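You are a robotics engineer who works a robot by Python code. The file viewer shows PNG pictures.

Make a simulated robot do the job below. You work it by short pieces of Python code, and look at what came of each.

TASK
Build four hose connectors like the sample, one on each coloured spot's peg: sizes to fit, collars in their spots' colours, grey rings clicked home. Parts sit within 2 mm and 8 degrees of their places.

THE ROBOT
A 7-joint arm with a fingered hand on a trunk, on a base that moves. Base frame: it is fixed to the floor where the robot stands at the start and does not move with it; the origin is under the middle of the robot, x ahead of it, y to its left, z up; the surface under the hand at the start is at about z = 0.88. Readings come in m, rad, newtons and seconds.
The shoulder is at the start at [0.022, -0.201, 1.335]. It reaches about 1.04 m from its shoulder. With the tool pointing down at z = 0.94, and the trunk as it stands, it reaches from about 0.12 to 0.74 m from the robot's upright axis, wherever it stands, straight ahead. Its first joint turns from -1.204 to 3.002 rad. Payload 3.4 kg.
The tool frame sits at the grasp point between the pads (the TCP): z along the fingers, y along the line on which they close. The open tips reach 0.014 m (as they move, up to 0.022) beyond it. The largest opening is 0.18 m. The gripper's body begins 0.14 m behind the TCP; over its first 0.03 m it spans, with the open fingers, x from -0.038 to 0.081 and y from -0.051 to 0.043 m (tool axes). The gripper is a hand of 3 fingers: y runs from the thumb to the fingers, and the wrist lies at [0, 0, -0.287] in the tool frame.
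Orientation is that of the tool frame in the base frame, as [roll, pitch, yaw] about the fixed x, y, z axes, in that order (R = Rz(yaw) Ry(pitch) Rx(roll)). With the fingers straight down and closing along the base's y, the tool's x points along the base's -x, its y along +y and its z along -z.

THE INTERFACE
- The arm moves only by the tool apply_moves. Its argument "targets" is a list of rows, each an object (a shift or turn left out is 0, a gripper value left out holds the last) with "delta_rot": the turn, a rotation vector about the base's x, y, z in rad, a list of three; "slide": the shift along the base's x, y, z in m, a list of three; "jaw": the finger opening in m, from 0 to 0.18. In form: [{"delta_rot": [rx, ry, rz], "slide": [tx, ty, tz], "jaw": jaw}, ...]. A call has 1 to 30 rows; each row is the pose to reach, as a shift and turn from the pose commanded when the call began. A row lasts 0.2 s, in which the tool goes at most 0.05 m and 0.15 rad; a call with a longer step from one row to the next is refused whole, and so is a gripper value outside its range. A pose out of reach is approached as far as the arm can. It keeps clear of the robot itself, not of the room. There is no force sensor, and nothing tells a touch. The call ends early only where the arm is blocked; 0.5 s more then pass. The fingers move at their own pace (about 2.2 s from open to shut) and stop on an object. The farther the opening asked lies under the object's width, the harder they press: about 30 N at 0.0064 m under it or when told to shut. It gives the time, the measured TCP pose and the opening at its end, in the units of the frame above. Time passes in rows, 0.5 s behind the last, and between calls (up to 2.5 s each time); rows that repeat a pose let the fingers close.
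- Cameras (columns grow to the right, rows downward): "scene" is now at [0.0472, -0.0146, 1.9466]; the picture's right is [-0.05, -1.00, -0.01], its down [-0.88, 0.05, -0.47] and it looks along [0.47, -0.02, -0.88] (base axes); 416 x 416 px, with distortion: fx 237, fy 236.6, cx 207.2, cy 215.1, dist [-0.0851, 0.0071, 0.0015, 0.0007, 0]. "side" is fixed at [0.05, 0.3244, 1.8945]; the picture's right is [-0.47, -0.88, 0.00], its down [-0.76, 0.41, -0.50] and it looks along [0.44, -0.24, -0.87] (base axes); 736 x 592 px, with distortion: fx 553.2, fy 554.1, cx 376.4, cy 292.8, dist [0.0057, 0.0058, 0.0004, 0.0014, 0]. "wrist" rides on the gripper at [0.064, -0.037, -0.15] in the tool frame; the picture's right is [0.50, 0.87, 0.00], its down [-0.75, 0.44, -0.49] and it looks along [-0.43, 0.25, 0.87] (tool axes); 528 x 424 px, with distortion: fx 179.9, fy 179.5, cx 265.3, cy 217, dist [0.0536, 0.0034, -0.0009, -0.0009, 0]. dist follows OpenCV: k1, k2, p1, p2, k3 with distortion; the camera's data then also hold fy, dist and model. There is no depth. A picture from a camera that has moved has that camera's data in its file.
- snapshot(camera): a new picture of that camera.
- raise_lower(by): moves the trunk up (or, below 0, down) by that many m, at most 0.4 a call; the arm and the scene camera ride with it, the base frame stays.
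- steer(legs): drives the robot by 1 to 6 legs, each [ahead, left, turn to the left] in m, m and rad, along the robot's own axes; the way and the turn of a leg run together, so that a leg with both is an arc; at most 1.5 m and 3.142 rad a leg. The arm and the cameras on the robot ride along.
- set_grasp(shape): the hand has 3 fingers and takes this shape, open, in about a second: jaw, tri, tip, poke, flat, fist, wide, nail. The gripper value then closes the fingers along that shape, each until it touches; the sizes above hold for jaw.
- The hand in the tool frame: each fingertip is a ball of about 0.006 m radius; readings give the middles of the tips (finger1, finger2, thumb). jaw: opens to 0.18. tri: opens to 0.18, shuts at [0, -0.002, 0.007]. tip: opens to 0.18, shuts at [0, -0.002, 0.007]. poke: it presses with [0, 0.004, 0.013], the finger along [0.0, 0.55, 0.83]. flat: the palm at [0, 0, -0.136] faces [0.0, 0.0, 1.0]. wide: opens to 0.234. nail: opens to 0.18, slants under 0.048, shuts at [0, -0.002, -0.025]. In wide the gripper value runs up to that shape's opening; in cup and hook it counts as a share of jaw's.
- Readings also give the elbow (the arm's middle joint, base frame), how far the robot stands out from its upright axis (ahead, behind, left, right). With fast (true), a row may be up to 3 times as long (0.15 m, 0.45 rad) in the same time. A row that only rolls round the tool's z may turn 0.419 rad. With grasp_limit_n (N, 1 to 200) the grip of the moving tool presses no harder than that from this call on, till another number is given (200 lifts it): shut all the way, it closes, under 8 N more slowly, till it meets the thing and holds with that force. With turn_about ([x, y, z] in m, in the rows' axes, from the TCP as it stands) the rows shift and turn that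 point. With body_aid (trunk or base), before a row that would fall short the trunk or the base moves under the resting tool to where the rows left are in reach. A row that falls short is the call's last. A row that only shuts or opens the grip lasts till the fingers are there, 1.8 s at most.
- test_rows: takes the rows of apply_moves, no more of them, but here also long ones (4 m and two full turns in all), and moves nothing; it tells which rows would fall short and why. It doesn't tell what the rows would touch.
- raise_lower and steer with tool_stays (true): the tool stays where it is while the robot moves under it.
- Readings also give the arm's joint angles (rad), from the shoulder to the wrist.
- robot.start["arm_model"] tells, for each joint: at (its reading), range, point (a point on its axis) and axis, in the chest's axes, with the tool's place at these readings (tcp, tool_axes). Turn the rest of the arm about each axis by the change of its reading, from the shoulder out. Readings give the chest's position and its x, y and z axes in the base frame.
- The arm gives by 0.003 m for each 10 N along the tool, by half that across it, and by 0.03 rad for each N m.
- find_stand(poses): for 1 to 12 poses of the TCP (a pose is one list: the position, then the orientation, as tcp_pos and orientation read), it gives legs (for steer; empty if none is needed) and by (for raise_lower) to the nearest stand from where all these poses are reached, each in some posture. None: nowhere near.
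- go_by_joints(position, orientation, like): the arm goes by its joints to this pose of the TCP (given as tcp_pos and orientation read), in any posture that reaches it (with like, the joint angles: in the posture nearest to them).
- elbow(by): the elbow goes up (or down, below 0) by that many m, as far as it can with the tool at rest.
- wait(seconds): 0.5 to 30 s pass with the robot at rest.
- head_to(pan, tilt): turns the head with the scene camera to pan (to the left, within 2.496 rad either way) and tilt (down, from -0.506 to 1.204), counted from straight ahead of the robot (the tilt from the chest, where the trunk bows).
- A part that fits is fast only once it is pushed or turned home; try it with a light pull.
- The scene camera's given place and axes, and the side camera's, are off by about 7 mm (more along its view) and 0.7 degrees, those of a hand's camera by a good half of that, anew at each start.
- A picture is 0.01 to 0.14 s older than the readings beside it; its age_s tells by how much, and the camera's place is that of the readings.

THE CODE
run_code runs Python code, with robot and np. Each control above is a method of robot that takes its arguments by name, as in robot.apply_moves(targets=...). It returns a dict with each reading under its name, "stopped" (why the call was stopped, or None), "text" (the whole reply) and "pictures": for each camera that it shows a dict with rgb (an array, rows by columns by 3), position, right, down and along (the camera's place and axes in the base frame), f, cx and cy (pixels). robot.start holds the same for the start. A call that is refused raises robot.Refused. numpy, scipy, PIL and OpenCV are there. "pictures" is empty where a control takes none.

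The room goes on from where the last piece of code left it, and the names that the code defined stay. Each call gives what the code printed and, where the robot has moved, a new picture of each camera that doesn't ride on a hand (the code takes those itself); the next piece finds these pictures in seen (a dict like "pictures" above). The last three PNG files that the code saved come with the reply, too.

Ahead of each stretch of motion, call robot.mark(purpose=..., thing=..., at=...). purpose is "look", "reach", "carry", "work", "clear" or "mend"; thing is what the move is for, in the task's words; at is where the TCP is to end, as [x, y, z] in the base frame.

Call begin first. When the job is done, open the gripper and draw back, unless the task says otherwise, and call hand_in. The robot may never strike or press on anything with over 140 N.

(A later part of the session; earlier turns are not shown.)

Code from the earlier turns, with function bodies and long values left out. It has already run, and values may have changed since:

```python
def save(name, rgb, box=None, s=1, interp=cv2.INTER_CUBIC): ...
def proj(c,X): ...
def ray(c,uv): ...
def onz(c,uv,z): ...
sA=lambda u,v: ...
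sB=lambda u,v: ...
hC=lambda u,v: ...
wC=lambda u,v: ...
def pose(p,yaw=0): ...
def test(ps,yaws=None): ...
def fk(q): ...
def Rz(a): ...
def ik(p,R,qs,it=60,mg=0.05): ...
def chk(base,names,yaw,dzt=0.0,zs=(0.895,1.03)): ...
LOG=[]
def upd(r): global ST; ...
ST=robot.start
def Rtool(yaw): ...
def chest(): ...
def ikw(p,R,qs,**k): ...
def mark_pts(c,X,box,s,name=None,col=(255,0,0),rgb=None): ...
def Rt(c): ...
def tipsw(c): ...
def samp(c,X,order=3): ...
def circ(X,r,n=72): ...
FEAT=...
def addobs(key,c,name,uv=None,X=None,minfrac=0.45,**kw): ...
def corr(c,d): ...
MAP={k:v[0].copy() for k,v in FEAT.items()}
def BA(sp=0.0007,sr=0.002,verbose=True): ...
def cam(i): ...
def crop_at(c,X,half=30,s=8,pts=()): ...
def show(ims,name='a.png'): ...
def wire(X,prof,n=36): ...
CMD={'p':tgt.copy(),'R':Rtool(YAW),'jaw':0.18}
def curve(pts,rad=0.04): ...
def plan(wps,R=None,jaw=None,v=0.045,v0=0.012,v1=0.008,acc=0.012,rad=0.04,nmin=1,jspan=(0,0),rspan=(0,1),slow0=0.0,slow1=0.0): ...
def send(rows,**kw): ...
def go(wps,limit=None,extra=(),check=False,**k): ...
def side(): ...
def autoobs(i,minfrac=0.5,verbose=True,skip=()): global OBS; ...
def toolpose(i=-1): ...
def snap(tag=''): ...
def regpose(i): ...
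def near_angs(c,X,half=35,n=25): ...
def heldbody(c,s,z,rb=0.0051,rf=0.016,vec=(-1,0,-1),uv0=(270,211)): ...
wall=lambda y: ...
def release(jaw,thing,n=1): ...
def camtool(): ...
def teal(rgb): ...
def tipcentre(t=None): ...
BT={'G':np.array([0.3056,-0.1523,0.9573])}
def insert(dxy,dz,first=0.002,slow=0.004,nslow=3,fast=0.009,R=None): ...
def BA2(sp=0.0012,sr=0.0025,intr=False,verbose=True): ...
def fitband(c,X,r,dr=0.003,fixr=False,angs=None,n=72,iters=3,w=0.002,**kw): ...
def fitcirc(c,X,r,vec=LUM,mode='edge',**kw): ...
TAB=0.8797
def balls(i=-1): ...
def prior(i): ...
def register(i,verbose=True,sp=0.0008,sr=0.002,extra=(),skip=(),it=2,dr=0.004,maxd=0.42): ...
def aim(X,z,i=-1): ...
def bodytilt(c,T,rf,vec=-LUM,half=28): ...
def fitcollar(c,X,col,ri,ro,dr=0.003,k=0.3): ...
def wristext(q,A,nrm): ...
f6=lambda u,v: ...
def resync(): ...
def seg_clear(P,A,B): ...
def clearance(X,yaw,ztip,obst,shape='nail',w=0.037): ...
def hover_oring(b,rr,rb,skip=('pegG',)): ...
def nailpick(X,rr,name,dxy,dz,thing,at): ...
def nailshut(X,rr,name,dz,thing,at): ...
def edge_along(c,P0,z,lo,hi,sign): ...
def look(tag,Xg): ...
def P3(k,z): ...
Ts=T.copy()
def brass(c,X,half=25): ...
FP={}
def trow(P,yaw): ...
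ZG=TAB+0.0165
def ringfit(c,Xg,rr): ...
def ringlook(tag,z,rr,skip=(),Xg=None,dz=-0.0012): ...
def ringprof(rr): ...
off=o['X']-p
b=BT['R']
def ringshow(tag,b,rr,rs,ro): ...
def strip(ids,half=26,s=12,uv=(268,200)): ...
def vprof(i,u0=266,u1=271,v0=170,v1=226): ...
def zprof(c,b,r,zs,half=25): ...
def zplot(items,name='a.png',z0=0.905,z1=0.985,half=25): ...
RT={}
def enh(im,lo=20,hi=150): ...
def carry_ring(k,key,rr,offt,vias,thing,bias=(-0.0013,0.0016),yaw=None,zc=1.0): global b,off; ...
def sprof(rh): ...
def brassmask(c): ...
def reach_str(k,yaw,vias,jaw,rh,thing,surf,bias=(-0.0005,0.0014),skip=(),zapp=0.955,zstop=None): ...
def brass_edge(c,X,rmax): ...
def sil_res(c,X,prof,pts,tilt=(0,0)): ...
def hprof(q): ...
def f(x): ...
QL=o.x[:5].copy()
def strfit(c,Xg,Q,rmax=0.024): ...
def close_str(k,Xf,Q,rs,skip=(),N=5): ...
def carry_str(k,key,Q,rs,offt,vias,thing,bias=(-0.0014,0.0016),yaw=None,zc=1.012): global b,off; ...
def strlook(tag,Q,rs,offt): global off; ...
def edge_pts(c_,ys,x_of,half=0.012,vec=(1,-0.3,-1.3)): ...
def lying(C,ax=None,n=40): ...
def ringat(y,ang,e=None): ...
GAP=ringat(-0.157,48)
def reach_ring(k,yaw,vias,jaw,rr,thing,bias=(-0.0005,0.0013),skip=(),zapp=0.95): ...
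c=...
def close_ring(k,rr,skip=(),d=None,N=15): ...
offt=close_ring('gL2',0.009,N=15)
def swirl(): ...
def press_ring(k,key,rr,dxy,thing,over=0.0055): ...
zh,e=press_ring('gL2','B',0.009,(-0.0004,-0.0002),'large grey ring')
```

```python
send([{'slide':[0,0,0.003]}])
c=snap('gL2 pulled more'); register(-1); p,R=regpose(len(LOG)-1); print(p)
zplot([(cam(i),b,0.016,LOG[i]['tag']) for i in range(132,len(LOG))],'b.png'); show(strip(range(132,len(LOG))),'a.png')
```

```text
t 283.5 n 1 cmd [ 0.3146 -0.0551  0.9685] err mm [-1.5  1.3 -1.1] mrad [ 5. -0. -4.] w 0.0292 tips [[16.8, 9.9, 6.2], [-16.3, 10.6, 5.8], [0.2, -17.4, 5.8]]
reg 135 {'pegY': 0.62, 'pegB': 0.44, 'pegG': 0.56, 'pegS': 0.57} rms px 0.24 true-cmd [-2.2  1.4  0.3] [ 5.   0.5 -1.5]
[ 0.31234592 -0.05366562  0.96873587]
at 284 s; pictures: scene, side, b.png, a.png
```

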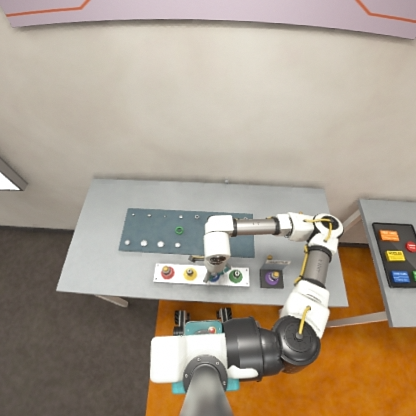

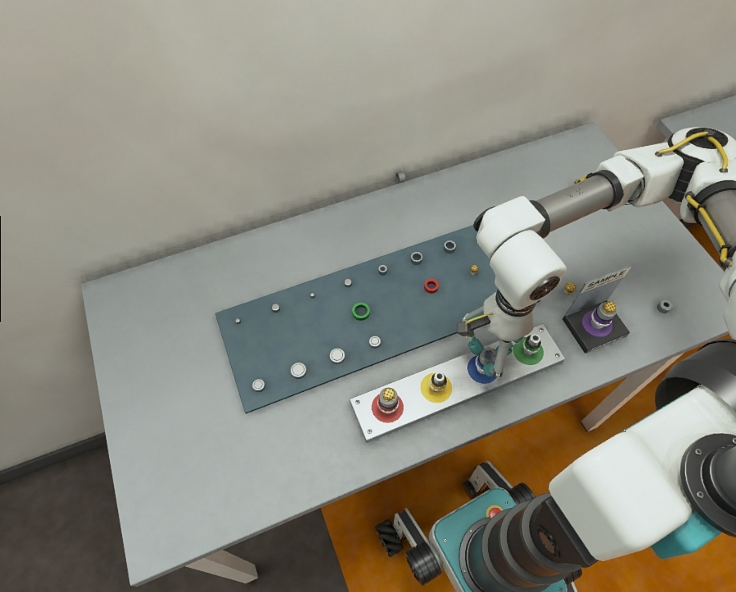

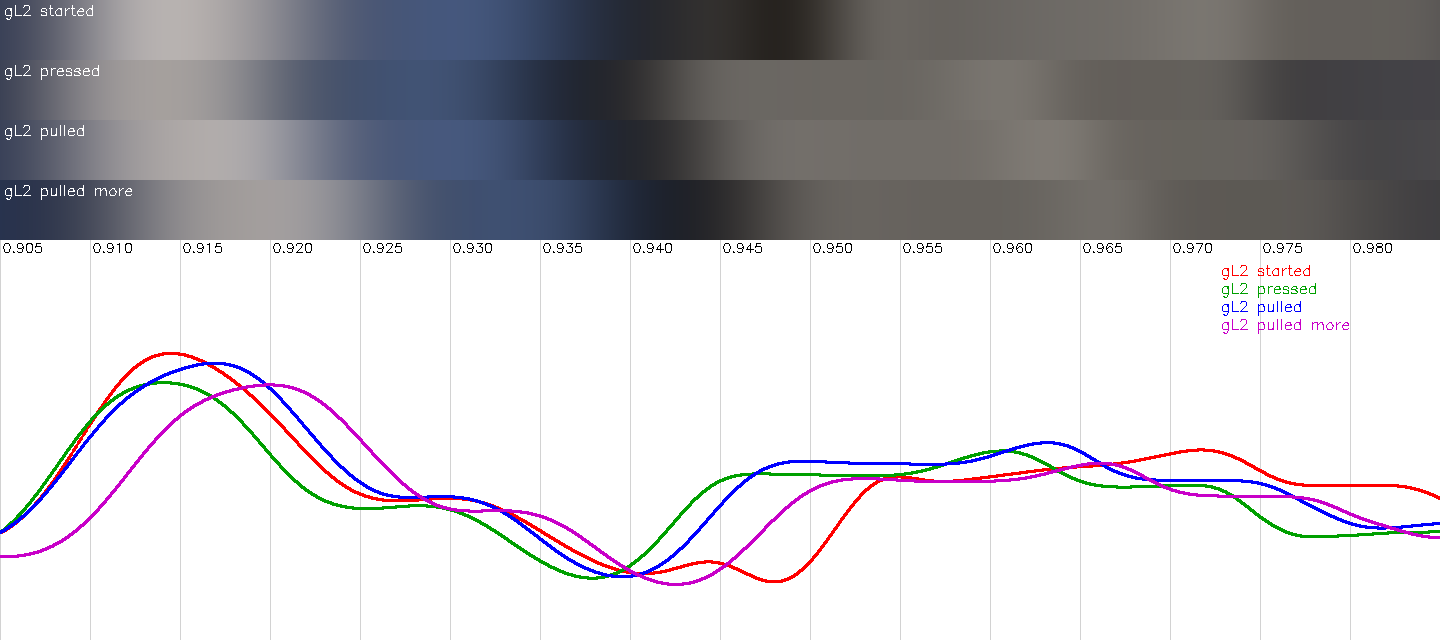

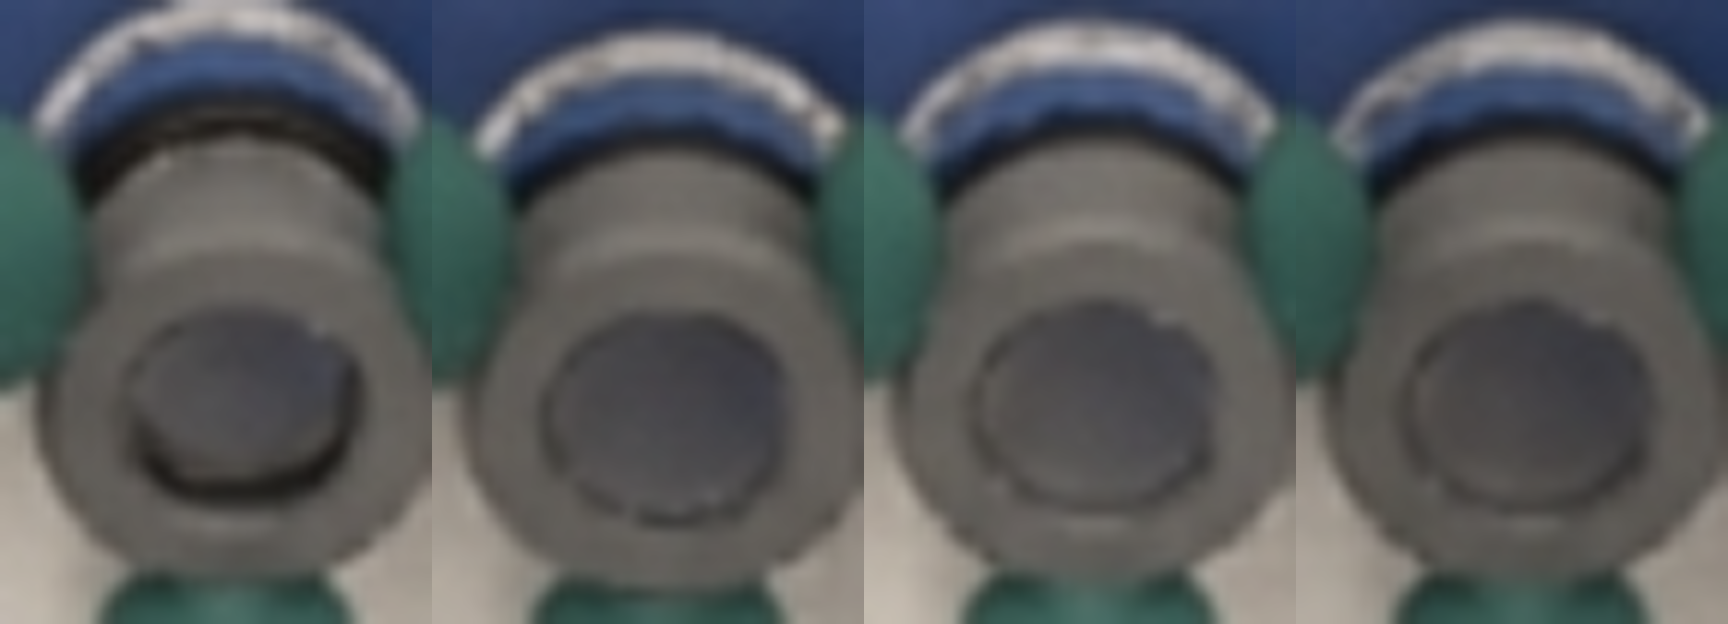

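```python
z0=CMD['p'][2]
send([{'slide':[0.0004,0,z-z0]} for z in (0.9645,0.9612)])
release(0.046,'large grey ring')
c=snap('gL2 released'); register(-1); c=cam(-1); s=side()
o=ringfit(c,np.r_[b[:2],0.9593],0.009); print(o['X'],o['r'],o['frac']); RT['B']=np.r_[(b[:2]+o['X'][:2])/2,0.9593]
zplot([(cam(i),b,0.016,LOG[i]['tag']) for i in (133,135,len(LOG)-1)]+[(cam(7),Ts,0.016,'sample 7')],'a.png')
save('b.png',s['rgb'],(555,255,645,360),11)
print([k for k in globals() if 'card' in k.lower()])
save('c.png',np.hstack([cam(0)['rgb'],cam(51)['rgb'],c['rgb']]),s=1)
```

```text
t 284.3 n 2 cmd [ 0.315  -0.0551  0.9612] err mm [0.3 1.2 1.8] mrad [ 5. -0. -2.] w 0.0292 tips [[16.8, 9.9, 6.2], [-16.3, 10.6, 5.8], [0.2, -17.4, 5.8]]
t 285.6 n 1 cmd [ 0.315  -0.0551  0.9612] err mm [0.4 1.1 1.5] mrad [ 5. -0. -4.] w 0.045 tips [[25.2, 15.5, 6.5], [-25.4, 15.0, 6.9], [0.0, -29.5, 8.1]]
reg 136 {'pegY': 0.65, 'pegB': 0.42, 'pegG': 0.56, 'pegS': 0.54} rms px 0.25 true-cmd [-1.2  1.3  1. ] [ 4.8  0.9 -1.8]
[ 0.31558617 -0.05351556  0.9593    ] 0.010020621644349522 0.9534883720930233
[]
at 286 s; pictures: scene, side, a.png, b.png, c.png
```

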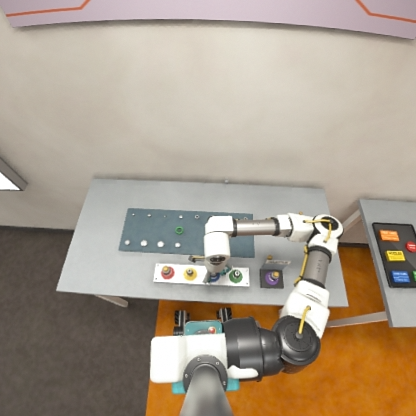

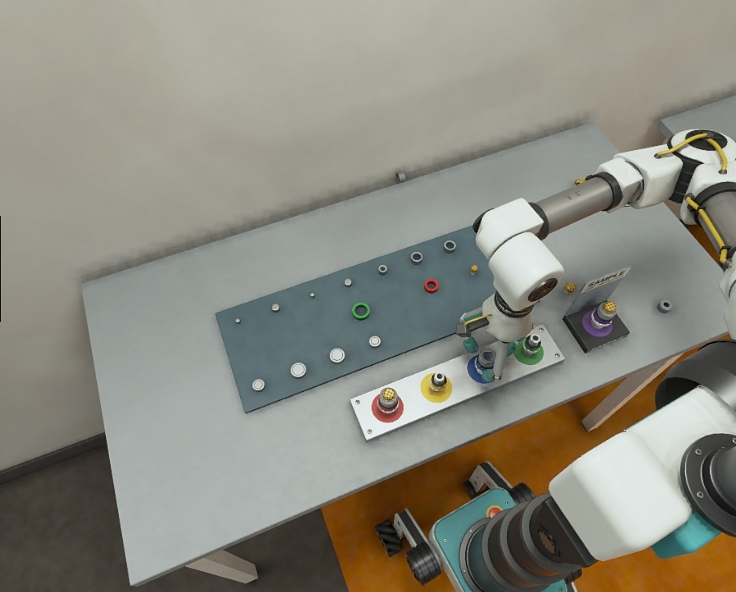

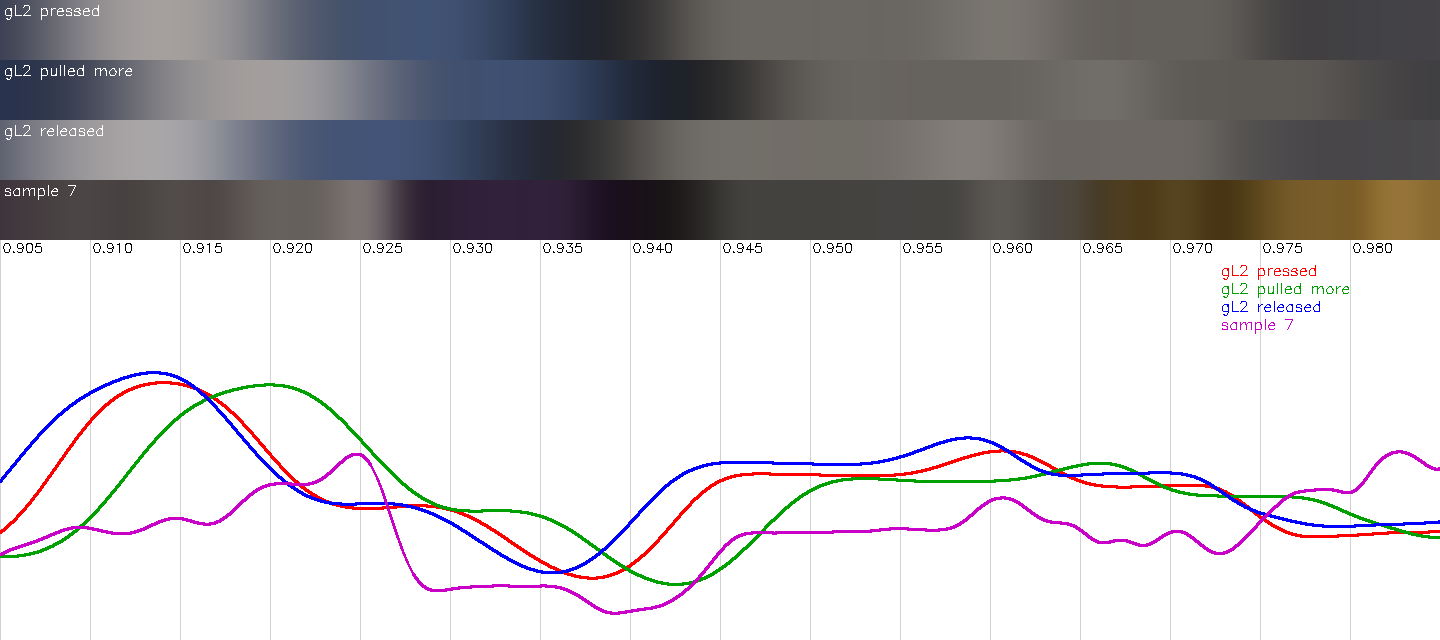

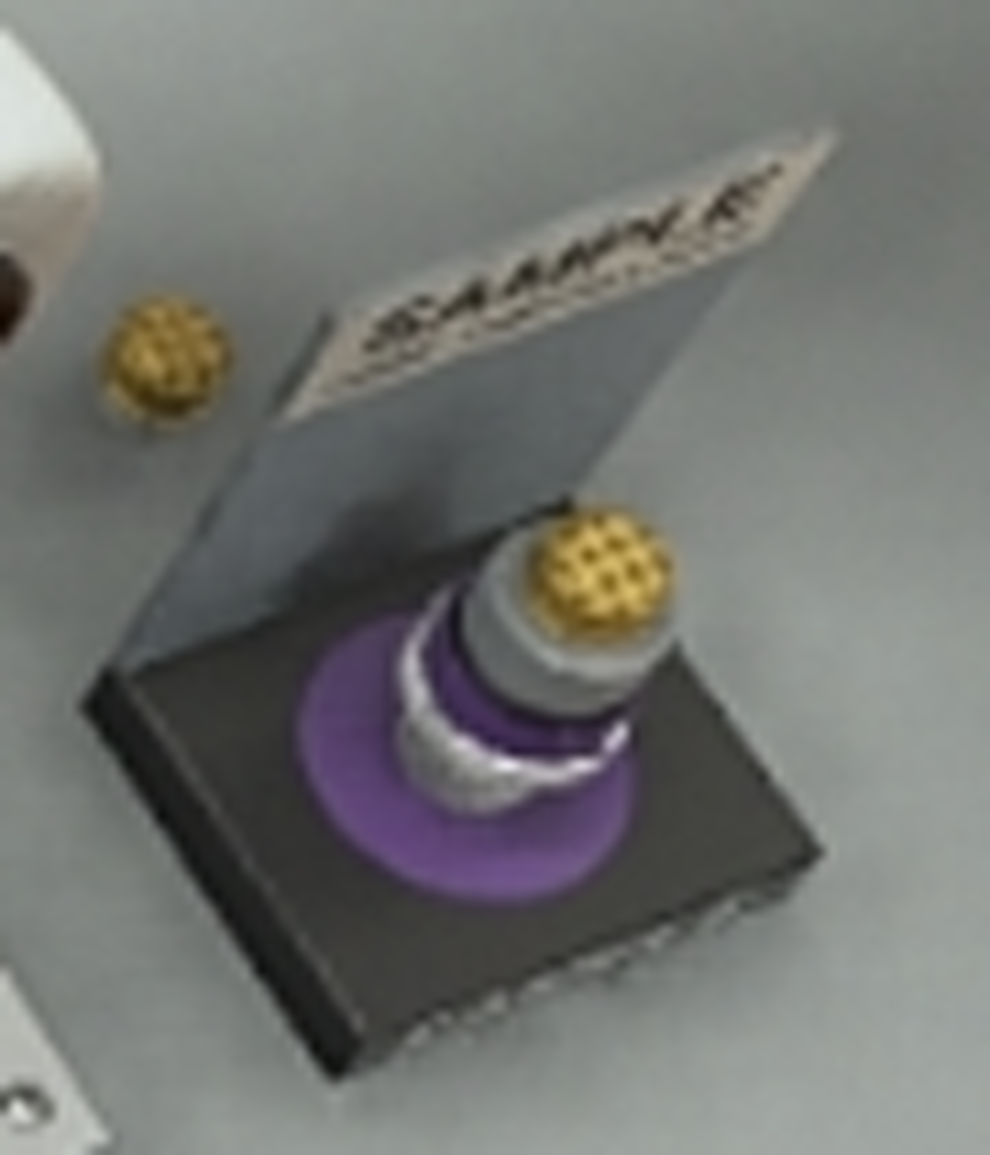

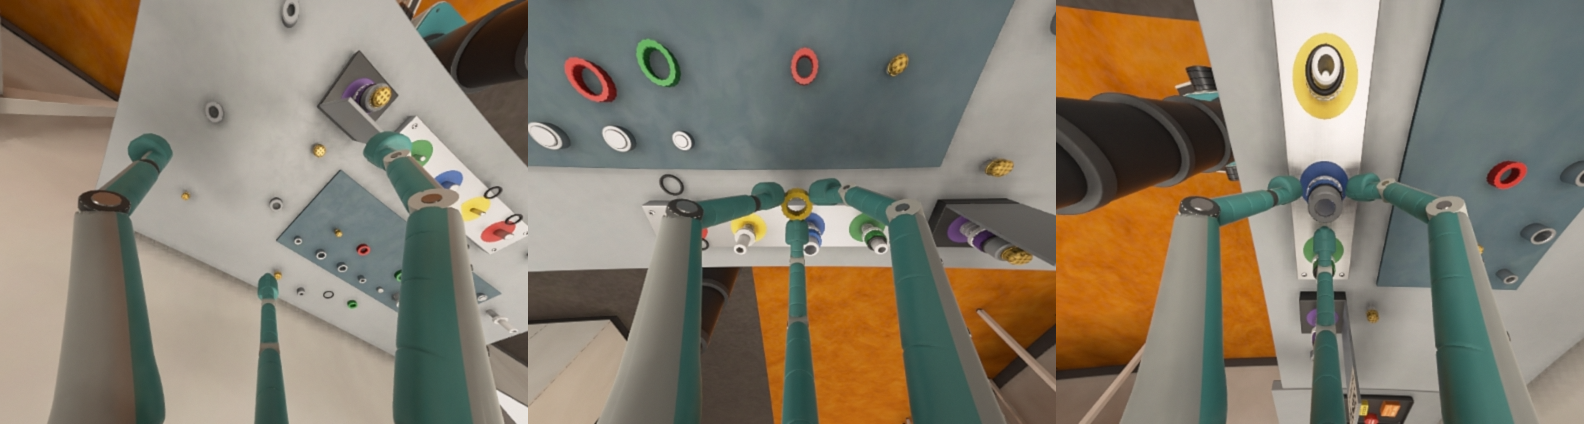

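```python
def px(x,y): return (555+x/11-0.5,255+y/11-0.5)
base_pts=onz(s,[px(108,665),px(575,492),px(822,850),px(357,1035)],0.8994); print(base_pts.round(4))
def top_over(c_,P,uv):
    zs=np.linspace(0.95,1.08,261); d=np.linalg.norm(proj(c_,np.c_[np.full(261,P[0]),np.full(261,P[1]),zs])-uv,axis=1); return zs[d.argmin()],d.min()
print(top_over(s,base_pts[0],px(328,305)),top_over(s,base_pts[1],px(838,122)))
K0,K1=base_pts[0],base_pts[1]; ztop=top_over(s,K1,px(838,122))[0]
tt=np.linspace(0,1,25)[:,None]
outline=np.vstack([K0+(K1-K0)*tt,np.r_[K0[:2],ztop]+(K1-K0)*tt,K0+[0,0,ztop-0.8994]*tt,K1+[0,0,ztop-0.8994]*tt])
show([crop_at(cam(0),(K0+K1)/2+[0,0,0.06],55,5,[outline]),crop_at(c,(K0+K1)/2+[0,0,0.06],55,5,[outline]),crop_at(cam(106),(K0+K1)/2+[0,0,0.06],110,2.5,[outline]) if False else crop_at(cam(105),(K0+K1)/2+[0,0,0.03],55,5,[outline])],'a.png')
d=(K1-K0)/np.linalg.norm(K1-K0); nK=np.array([-d[1],d[0],0]); print('normal',nK,'fL2 off card',(FP['fL2']-K0)@nK,'along',(FP['fL2']-K0)@d)
cc=cam(123); save('b.png',cc['rgb'],(90,170,440,330),4)
```

```text
[[ 0.3355 -0.2658  0.8994]
 [ 0.324  -0.3665  0.8994]
 [ 0.2443 -0.3569  0.8994]
 [ 0.2545 -0.2585  0.8994]]
(np.float64(1.026), np.float64(0.49139653821258583)) (np.float64(1.025), np.float64(0.5732575396092247))
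normal [ 0.99359118 -0.11303351  0.        ] fL2 off card 0.054650818294546606 along 0.04638432726286035
at 286 s; pictures: a.png, b.png
```

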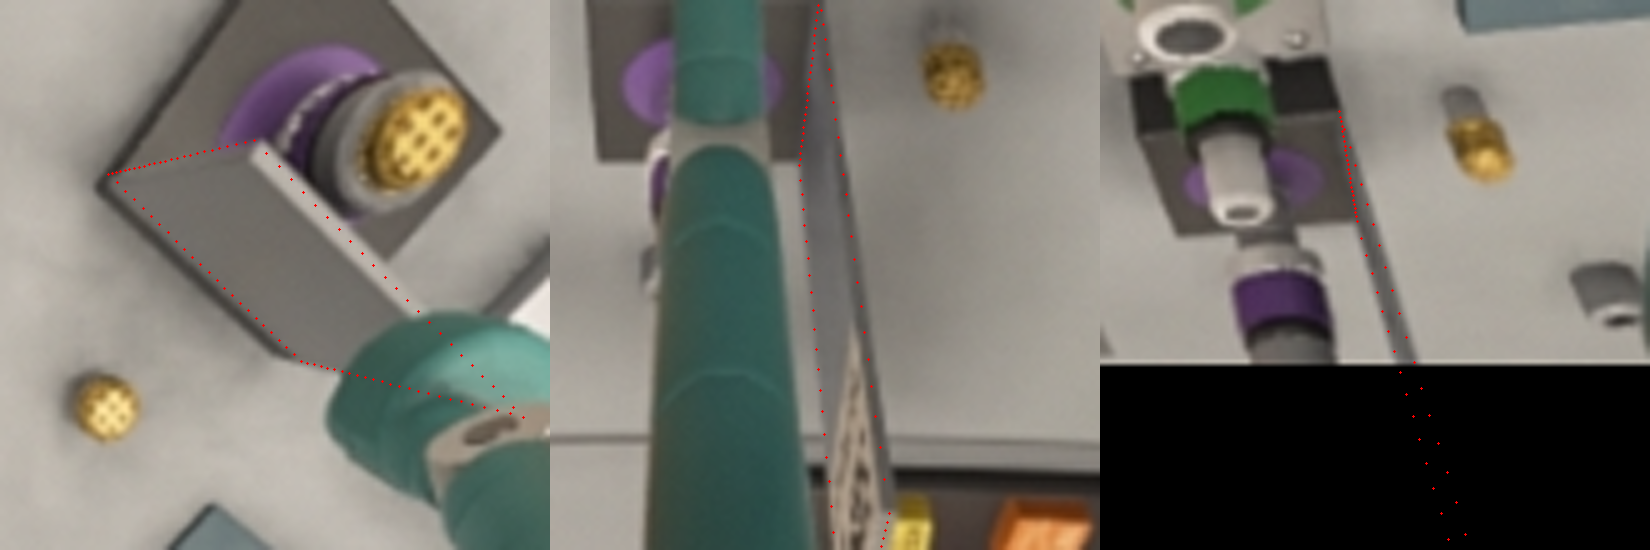

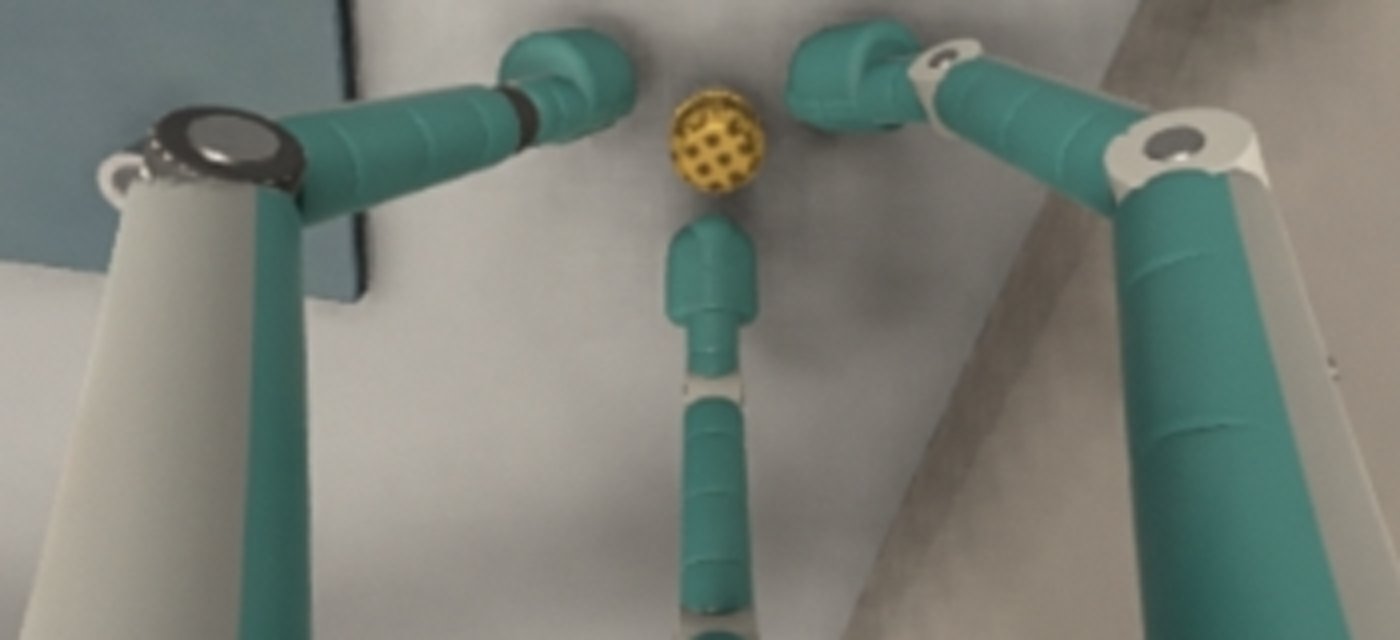

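```python
p3,R3=regpose(123)
def on_finger_plane(c_,pR,uv,az):
    p_,R_=pR; u=np.array([np.cos(np.radians(az)),np.sin(np.radians(az)),0]); n_=R_@np.cross(u,[0,0,1.])
    d=ray(c_,[uv])[0]; t=((p_-c_['position'])@n_)/(d@n_); P=R_.T@(c_['position']+t*d-p_); return round(P@u,4),round(P[2],4)
print('f1 knuckle',[on_finger_plane(cc,(p3,R3),uv,30) for uv in ((387,215),(406,218),(366,215))],'thumb',[on_finger_plane(cc,(p3,R3),uv,270) for uv in ((146,214),(126,214))])
o_=ringfit(cam(129),np.array([0.2593,-0.4693,0.8952]),0.0055); print(o_['X'],o_['r'],o_['frac'])
FP['gS2']=np.array([0.2593,-0.4693,0.895])
robot.mark(purpose='clear',thing='blue connector',at=[float(CMD['p'][0]),float(CMD['p'][1]),1.02])
c,p,R,o=reach_ring('gS2',235,[np.r_[CMD['p'][:2],1.01],[0.29,-0.2,1.048],[0.268,-0.40,1.048]],0.043,0.0055,'small grey ring',zapp=0.985,bias=(-0.0003,0.001))
```

```text
f1 knuckle [(np.float64(0.0654), np.float64(-0.07)), (np.float64(0.0695), np.float64(-0.0765)), (np.float64(0.0588), np.float64(-0.0639))] thumb [(np.float64(0.0667), np.float64(-0.0695)), (np.float64(0.0721), np.float64(-0.0745))]
[ 0.26029013 -0.46984997  0.8952    ] 0.005318148050931333 1.0
t 289.3 n 16 cmd [ 0.2589 -0.4698  0.8962] err mm [-2.   1.5  0.7] mrad [ 3.  1. -2.] w 0.0419 tips [[25.3, 14.3, 6.9], [-24.7, 14.0, 8.5], [0.5, -27.4, 8.5]]
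reg 137 {} rms px 0.00 true-cmd [-1.8  2.   0.3] [ 3.  -0.2 -1. ]
at gS2 hole [ 0.2608 -0.4681  0.8952] r 0.0056 1.0 [270.6 209.5] tcp [ 0.2571 -0.4678  0.8965] tool off [1.8 3.2 1.3] tips [0.4 0.9 8. ] 28.3
at 289 s; pictures: scene, side, a.png
```

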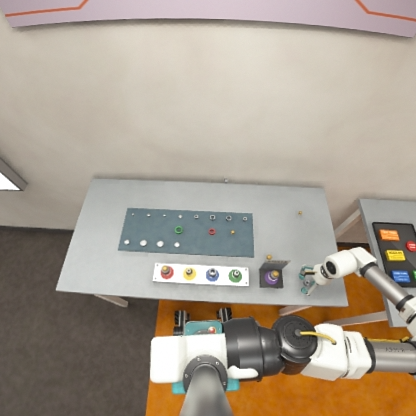

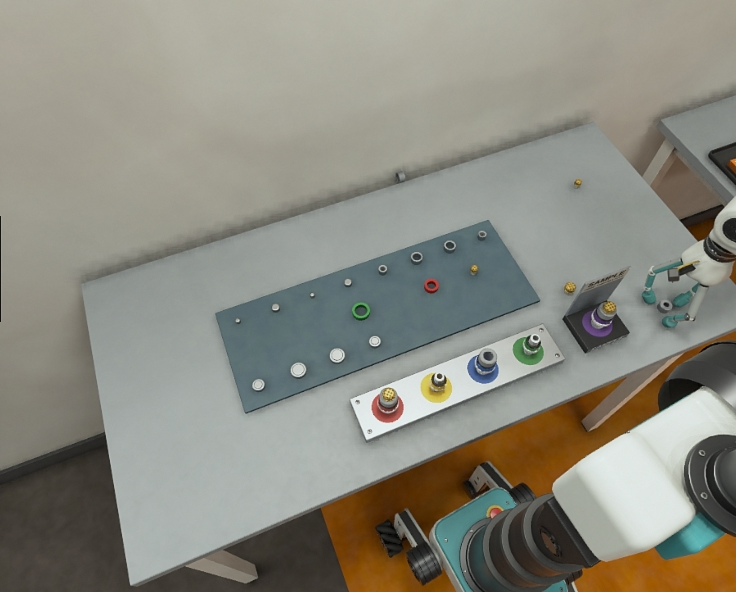

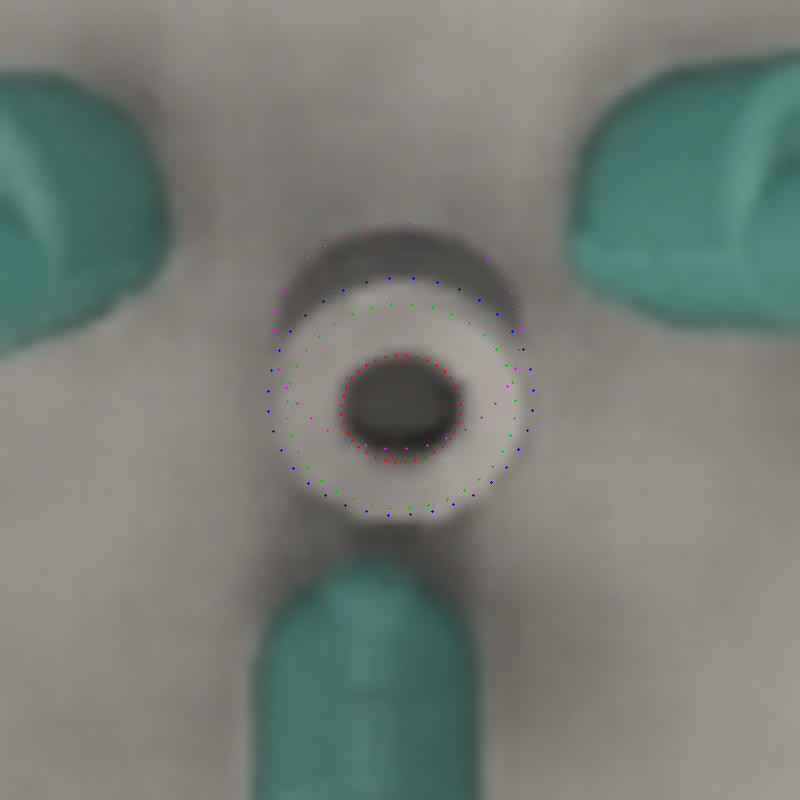

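```python
d=R@np.array([0.0013,0.0022,0]); print(d)
def close_ring(k,rr,skip=(),d=None,N=15):
    if d is None: r=send([{'jaw':0.0}],grasp_limit_n=N)
    else:
        sl=[float(d[0]),float(d[1]),0]; r=send([{'slide':sl},{'slide':sl},{'slide':sl,'jaw':0.0}],grasp_limit_n=N)
    c,p,R,o=ringlook('closed '+k,TAB+0.0155,rr,skip=skip); show([enh(crop_at(c,o['X'],30,12,wire(o['X'],ringprof(rr))),10,200)],'b.png')
    offt=R.T@(o['X']-p); print('swirl',swirl())
    if not(rr+0.009<tipcentre()[1]<rr+0.0135 and np.linalg.norm(offt[:2])<0.0045 and o['frac']>0.7 and abs(swirl())<7): raise RuntimeError('grip looks wrong')
    return offt
offt=close_ring('gS2',0.0055,d=d,N=11)
G_=carry_ring('gS2','G',0.0055,offt,[np.r_[CMD['p'][:2],1.01],[0.266,-0.40,1.05],[0.288,-0.23,1.05]],'small grey ring',bias=(-0.0014,0.0014),zc=1.01)
```

```text
[ 2.54758695e-03 -1.99501149e-04 -1.82329413e-07]
t 291.5 n 3 cmd [ 0.2615 -0.47    0.8962] err mm [-1.9  1.1  1.8] mrad [ 2. -1. -2.] w 0.0208 tips [[15.7, 9.3, 6.8], [-14.3, 7.4, 7.8], [-0.2, -14.8, 6.6]]
reg 138 {} rms px 0.00 true-cmd [-2.2  1.8  1.3] [ 1.6 -1.2 -1.9]
closed gS2 hole [ 0.262  -0.4676  0.8952] r 0.0056 1.0 [269.4 208.1] tcp [ 0.2593 -0.4682  0.8975] tool off [2.1 1.8 2.4] tips [1.1 1.6 7.1] 16.5
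swirl 0.8766945276771025
t 294.8 n 14 cmd [ 0.3044 -0.1546  0.979 ] err mm [-1.3  1.1  0.1] mrad [ 3.  1. -2.] w 0.02 tips [[15.7, 9.3, 6.8], [-14.3, 7.4, 7.8], [-0.4, -14.3, 6.9]]
reg 139 {'pegB': 0.53, 'pegG': 0.49, 'pegS': 0.44} rms px 0.37 true-cmd [-2.2 -0.2 -0.4] [ 1.4  1.6 -1.8]
ring [ 0.3049 -0.1542  0.9762] fit [ 0.3048 -0.155   0.9762] 0.51 [269.5 208.9] body [ 0.3056 -0.1526  0.9575] diff mm [  0.8   1.6 -18.7] (array([0.00110435, 0.00196546, 0.00716667]), np.float64(0.01633488077203475))
at 295 s; pictures: scene, side, b.png, a.png
```

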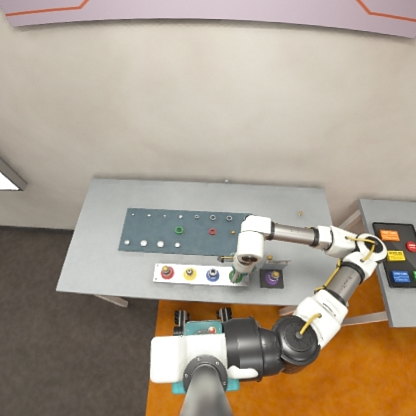

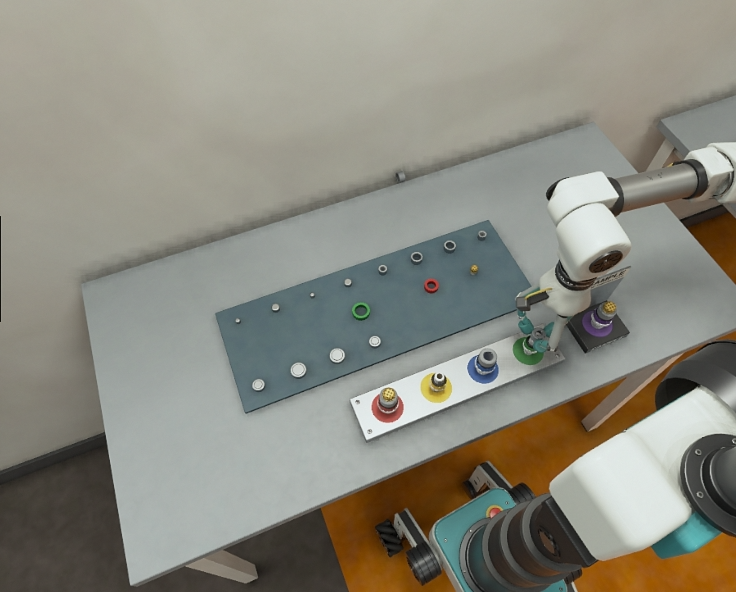

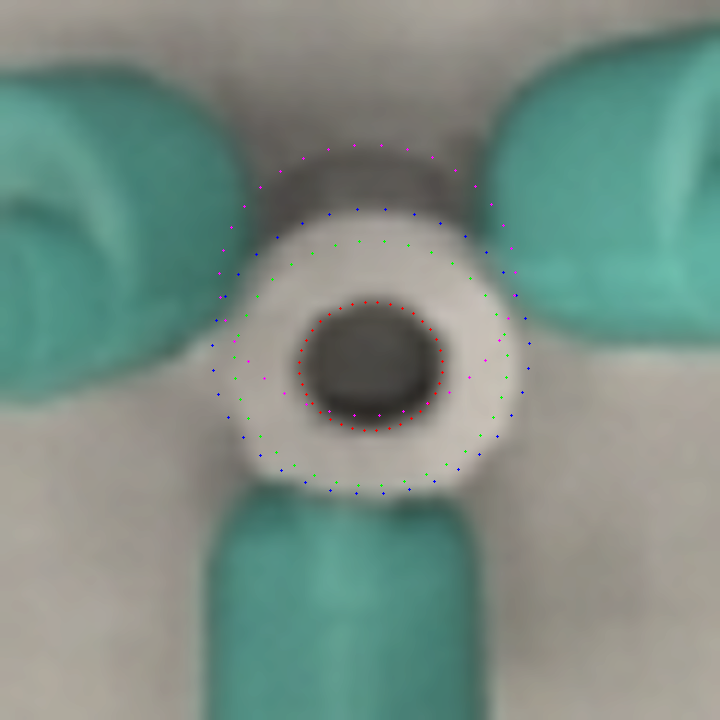

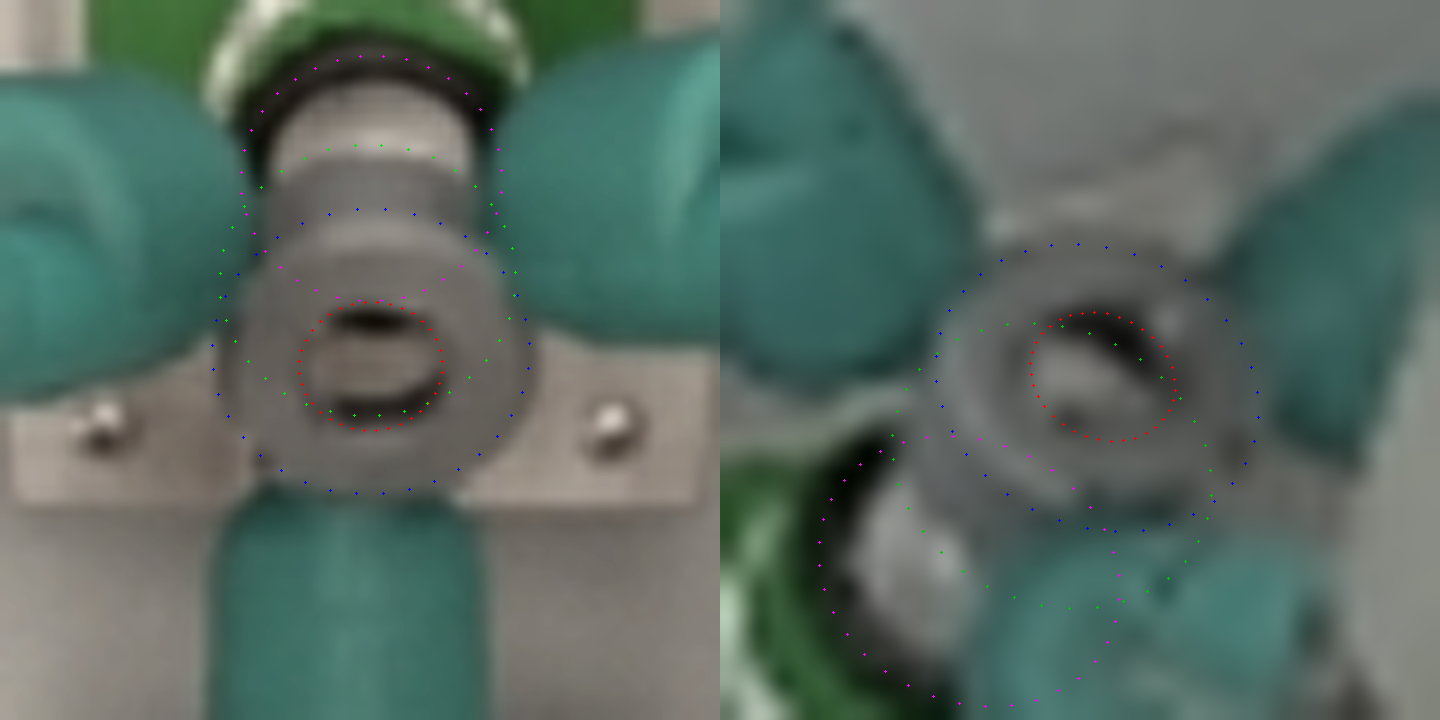

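```python
def press_ring(k,key,rr,dxy,thing,over=0.0055,first=0.002):
    b=BT[key]; zh=0.9593-off[2]
    def stop(msg):
        c=cam(-1); p,R=regpose(len(LOG)-1); show([enh(crop_at(c,p+off,30,12),10,220),crop_at(side(),p+off,15,24)],'a.png'); raise RuntimeError(msg)
    r=insert(dxy,CMD['p'][2]-(zh+0.0075),first=first,slow=0.003)
    c=snap(k+' started'); register(-1); c=cam(-1); p,R=regpose(len(LOG)-1); i0=len(LOG)-1
    lag=p[2]-CMD['p'][2]; e=(b-(p+off))[:2]; print('lag',round(lag*1000,1),'centre err',(e*1000).round(1),'swirl',round(swirl(),1))
    if lag>0.0022 or abs(swirl())>8: stop('caught or twisted')
    e=np.clip(e,-0.0012,0.0012)*0.6
    robot.mark(purpose='work',thing=thing,at=[float(CMD['p'][0]),float(CMD['p'][1]),float(zh)])
    z0=CMD['p'][2]
    send([{'slide':[float(e[0]),float(e[1]),float(zh+d-z0)]} for d in (0.004,0.0005,-over/2,-over)])
    c=snap(k+' pressed'); register(-1); p,R=regpose(len(LOG)-1); print('pressed tcp',p.round(4),'home',round(zh,4),'swirl',round(swirl(),1))
    if p[2]-zh>0.001 or abs(swirl())>12: stop('not home or twisted')
    z0=CMD['p'][2]; zh=min(zh,p[2]+0.0008)
    send([{'slide':[0,0,float(zh+d-z0)]} for d in (-0.001,0.003,0.0062)])
    c=snap(k+' pulled'); register(-1); p,R=regpose(len(LOG)-1); print('pulled tcp',p.round(4),'swirl',round(swirl(),1))
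    zplot([(cam(i),b,rr+0.007,LOG[i]['tag']) for i in range(i0,len(LOG))],'b.png'); show(strip(range(i0,len(LOG)),uv=(int(proj(cam(-1),p+off)[0][0]),200)),'a.png')
    return zh,(b-(p+off))[:2]
zh,e=press_ring('gS2','G',0.0055,(0.0003,0.0015),'small grey ring',over=0.0052,first=0.001); print(zh,e)
```

```text
t 296.0 n 4 cmd [ 0.3047 -0.1531  0.9692] err mm [-0.7  1.   0.3] mrad [ 3.  1. -2.] w 0.0195 tips [[15.7, 9.3, 6.8], [-14.3, 7.4, 7.8], [-0.5, -14.5, 6.8]]
reg 140 {'pegB': 0.57, 'pegG': 0.44, 'pegS': 0.46} rms px 0.35 true-cmd [-2.   0.1 -0.1] [ 1.   1.9 -2.1]
lag -0.1 centre err [ 0.3 -0.2] swirl 0.5
t 297.2 n 4 cmd [ 0.3048 -0.1533  0.9565] err mm [-0.8  2.5  2.7] mrad [ 2. -1. -2.] w 0.0206 tips [[14.3, 8.8, 6.9], [-13.0, 8.1, 6.9], [0.0, -13.8, 6.7]]
reg 141 {'pegB': 0.53, 'pegG': 0.42, 'pegS': 0.5} rms px 0.35 true-cmd [-2.1  0.8  3.6] [1.  0.  0.9]
pressed tcp [ 0.3027 -0.1524  0.96  ] home 0.9617 swirl -0.1
t 298.3 n 3 cmd [ 0.3048 -0.1533  0.967 ] err mm [0.8 2.2 0.7] mrad [ 3.  1. -2.] w 0.0207 tips [[14.7, 8.8, 7.1], [-13.0, 8.1, 6.9], [0.0, -13.8, 6.7]]
reg 142 {'pegB': 0.51, 'pegG': 0.44, 'pegS': 0.5} rms px 0.38 true-cmd [-1.5  1.4 -0.1] [ 1.4  2.1 -0.8]
pulled tcp [ 0.3033 -0.1519  0.9669] swirl -0.3
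0.9608379042125043 [-0.00034255 -0.00136825]
at 298 s; pictures: scene, side, b.png, a.png
```

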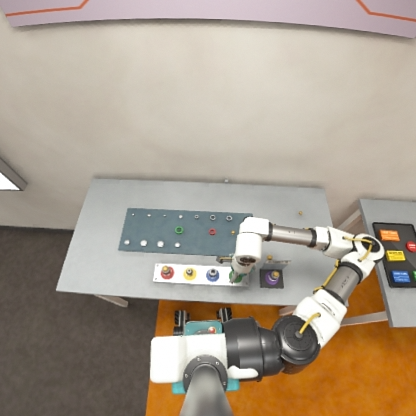

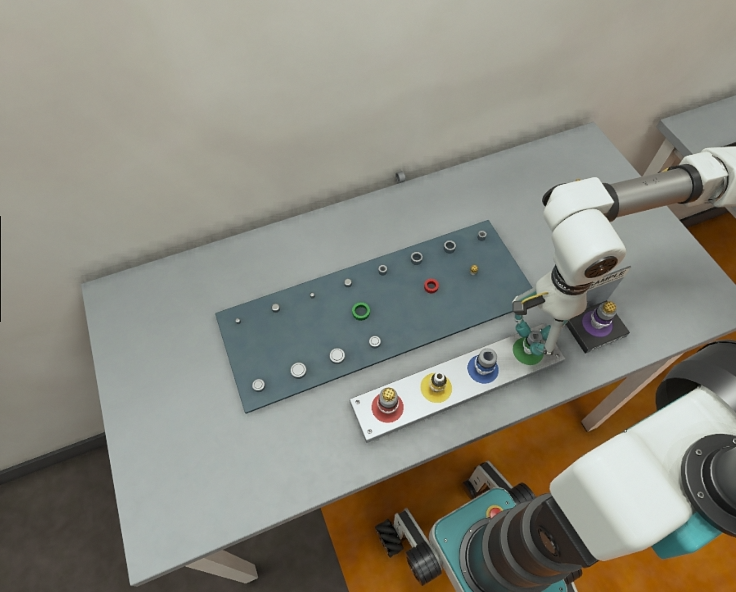

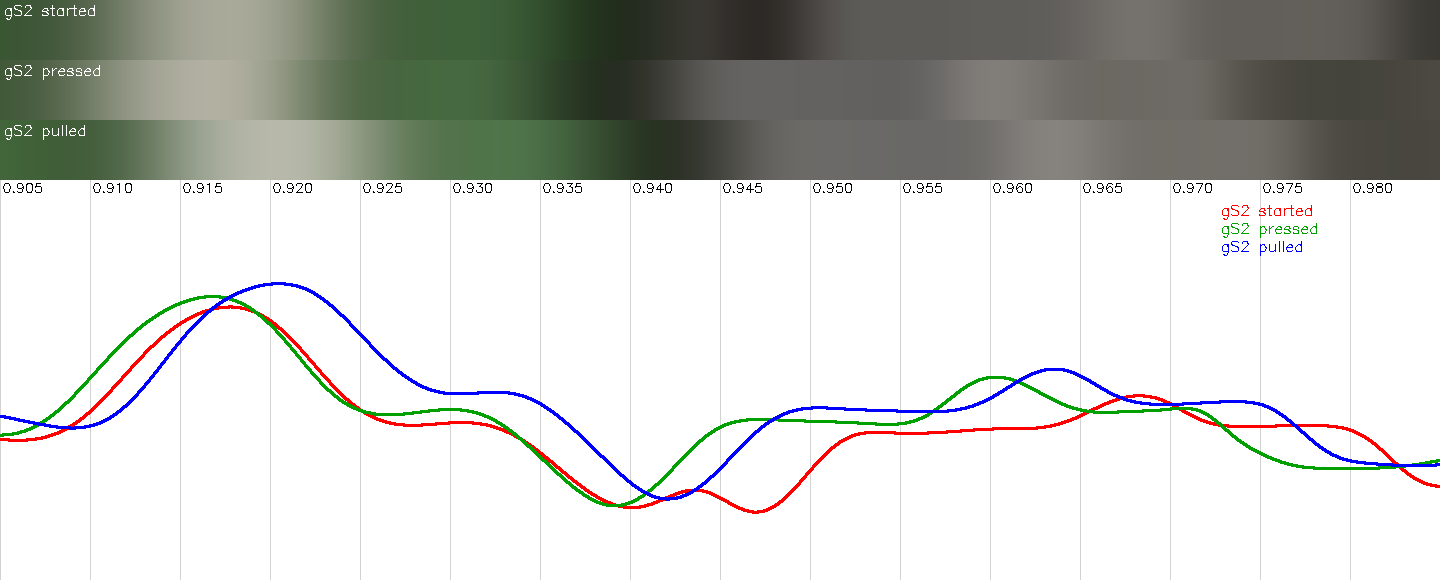

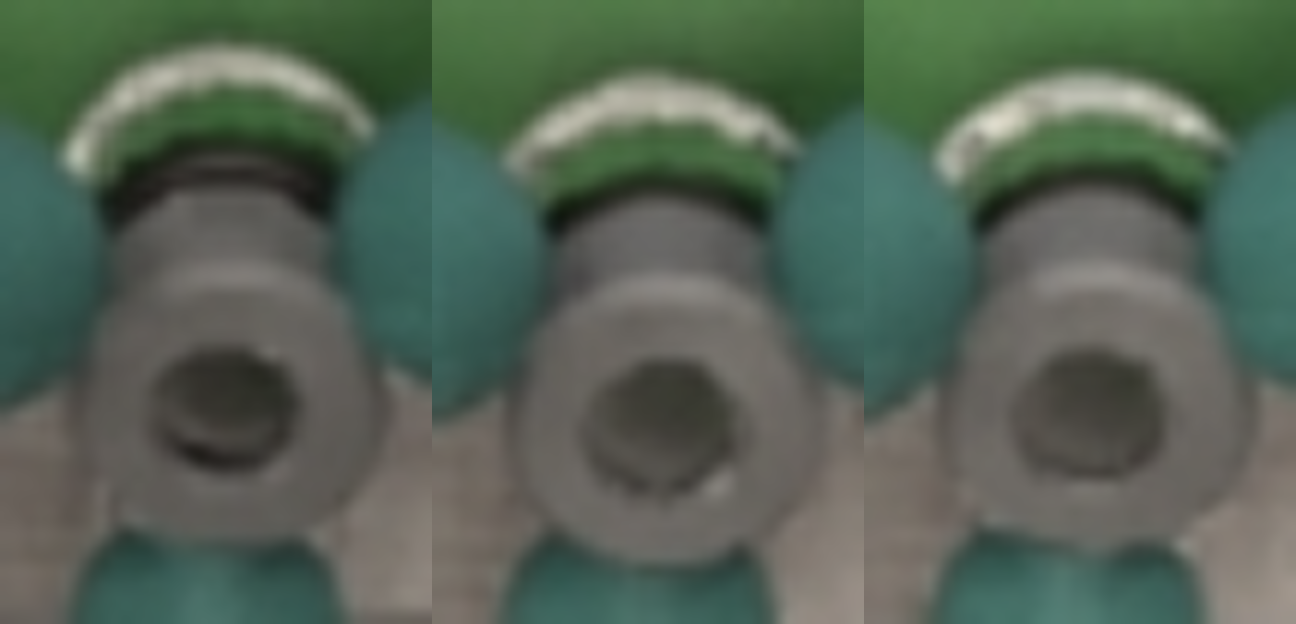

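```python
z0=CMD['p'][2]
send([{'slide':[-0.0001,-0.0008,z-z0]} for z in (0.963,0.9597)])
release(0.040,'small grey ring')
c=snap('gS2 released'); register(-1); c=cam(-1)
o=ringfit(c,np.r_[b[:2],0.9593],0.0055); print(o['X'],o['r'],o['frac']); RT['G']=np.r_[o['X'][:2],0.9593]
zplot([(cam(i),b,0.0125,LOG[i]['tag']) for i in (141,142,len(LOG)-1)],'b.png')
imG=enh(crop_at(c,RT['G'],30,12,wire(RT['G'],ringprof(0.0055))),10,200)
FP['fL2']=np.array([0.3847,-0.3180,0.8972])
robot.mark(purpose='clear',thing='green connector',at=[float(CMD['p'][0]),float(CMD['p'][1]),1.0])
c,p,R=reach_str('fL2',203.5,[np.r_[CMD['p'][:2],0.998],[0.405,-0.20,1.005],[0.398,-0.318,0.99]],0.038,0.0102,'large strainer',TAB,bias=(-0.0011,0.0012),zapp=0.945)
Xf,n,rms=strfit(c,np.r_[FP['fL2'][:2],TAB],QL); print(Xf,n,rms,R.T@(Xf-p))
show([imG,enh(crop_at(c,FP['fL2'],30,12,wire(Xf,hprof(QL)[:3])),10,220)],'a.png')
```

```text
t 299.2 n 2 cmd [ 0.3047 -0.1541  0.9597] err mm [-1.   1.8  1.5] mrad [ 2. -1. -2.] w 0.021 tips [[15.1, 8.5, 6.1], [-13.0, 8.1, 6.9], [0.0, -13.8, 6.7]]
t 300.5 n 1 cmd [ 0.3047 -0.1541  0.9597] err mm [-0.7  3.   1.3] mrad [ 3.  1. -2.] w 0.0402 tips [[22.9, 13.0, 7.5], [-21.9, 13.6, 7.8], [0.5, -26.1, 7.0]]
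reg 143 {'pegB': 0.56, 'pegG': 0.44, 'pegS': 0.49} rms px 0.37 true-cmd [-2.4  1.5  0.4] [ 1.9  0.9 -0.9]
[ 0.30546508 -0.15274671  0.9593    ] 0.006089273623598948 0.9069767441860465
t 303.2 n 11 cmd [ 0.3849 -0.3185  0.9052] err mm [ 0.2  2.6 -0.4] mrad [ 3. -2.  3.] w 0.0375 tips [[20.9, 13.1, 7.4], [-21.9, 13.6, 7.8], [-0.2, -26.2, 7.5]]
reg 144 {'pegG': 0.54} rms px 0.11 true-cmd [-1.3  1.7 -0.3] [ 2.4 -2.9  2.2]
[ 0.38463002 -0.3182775   0.8797    ] 60 0.4803288527089126 [0.00024951 0.00172127 0.02522779]
at 303 s; pictures: scene, side, b.png, a.png
```

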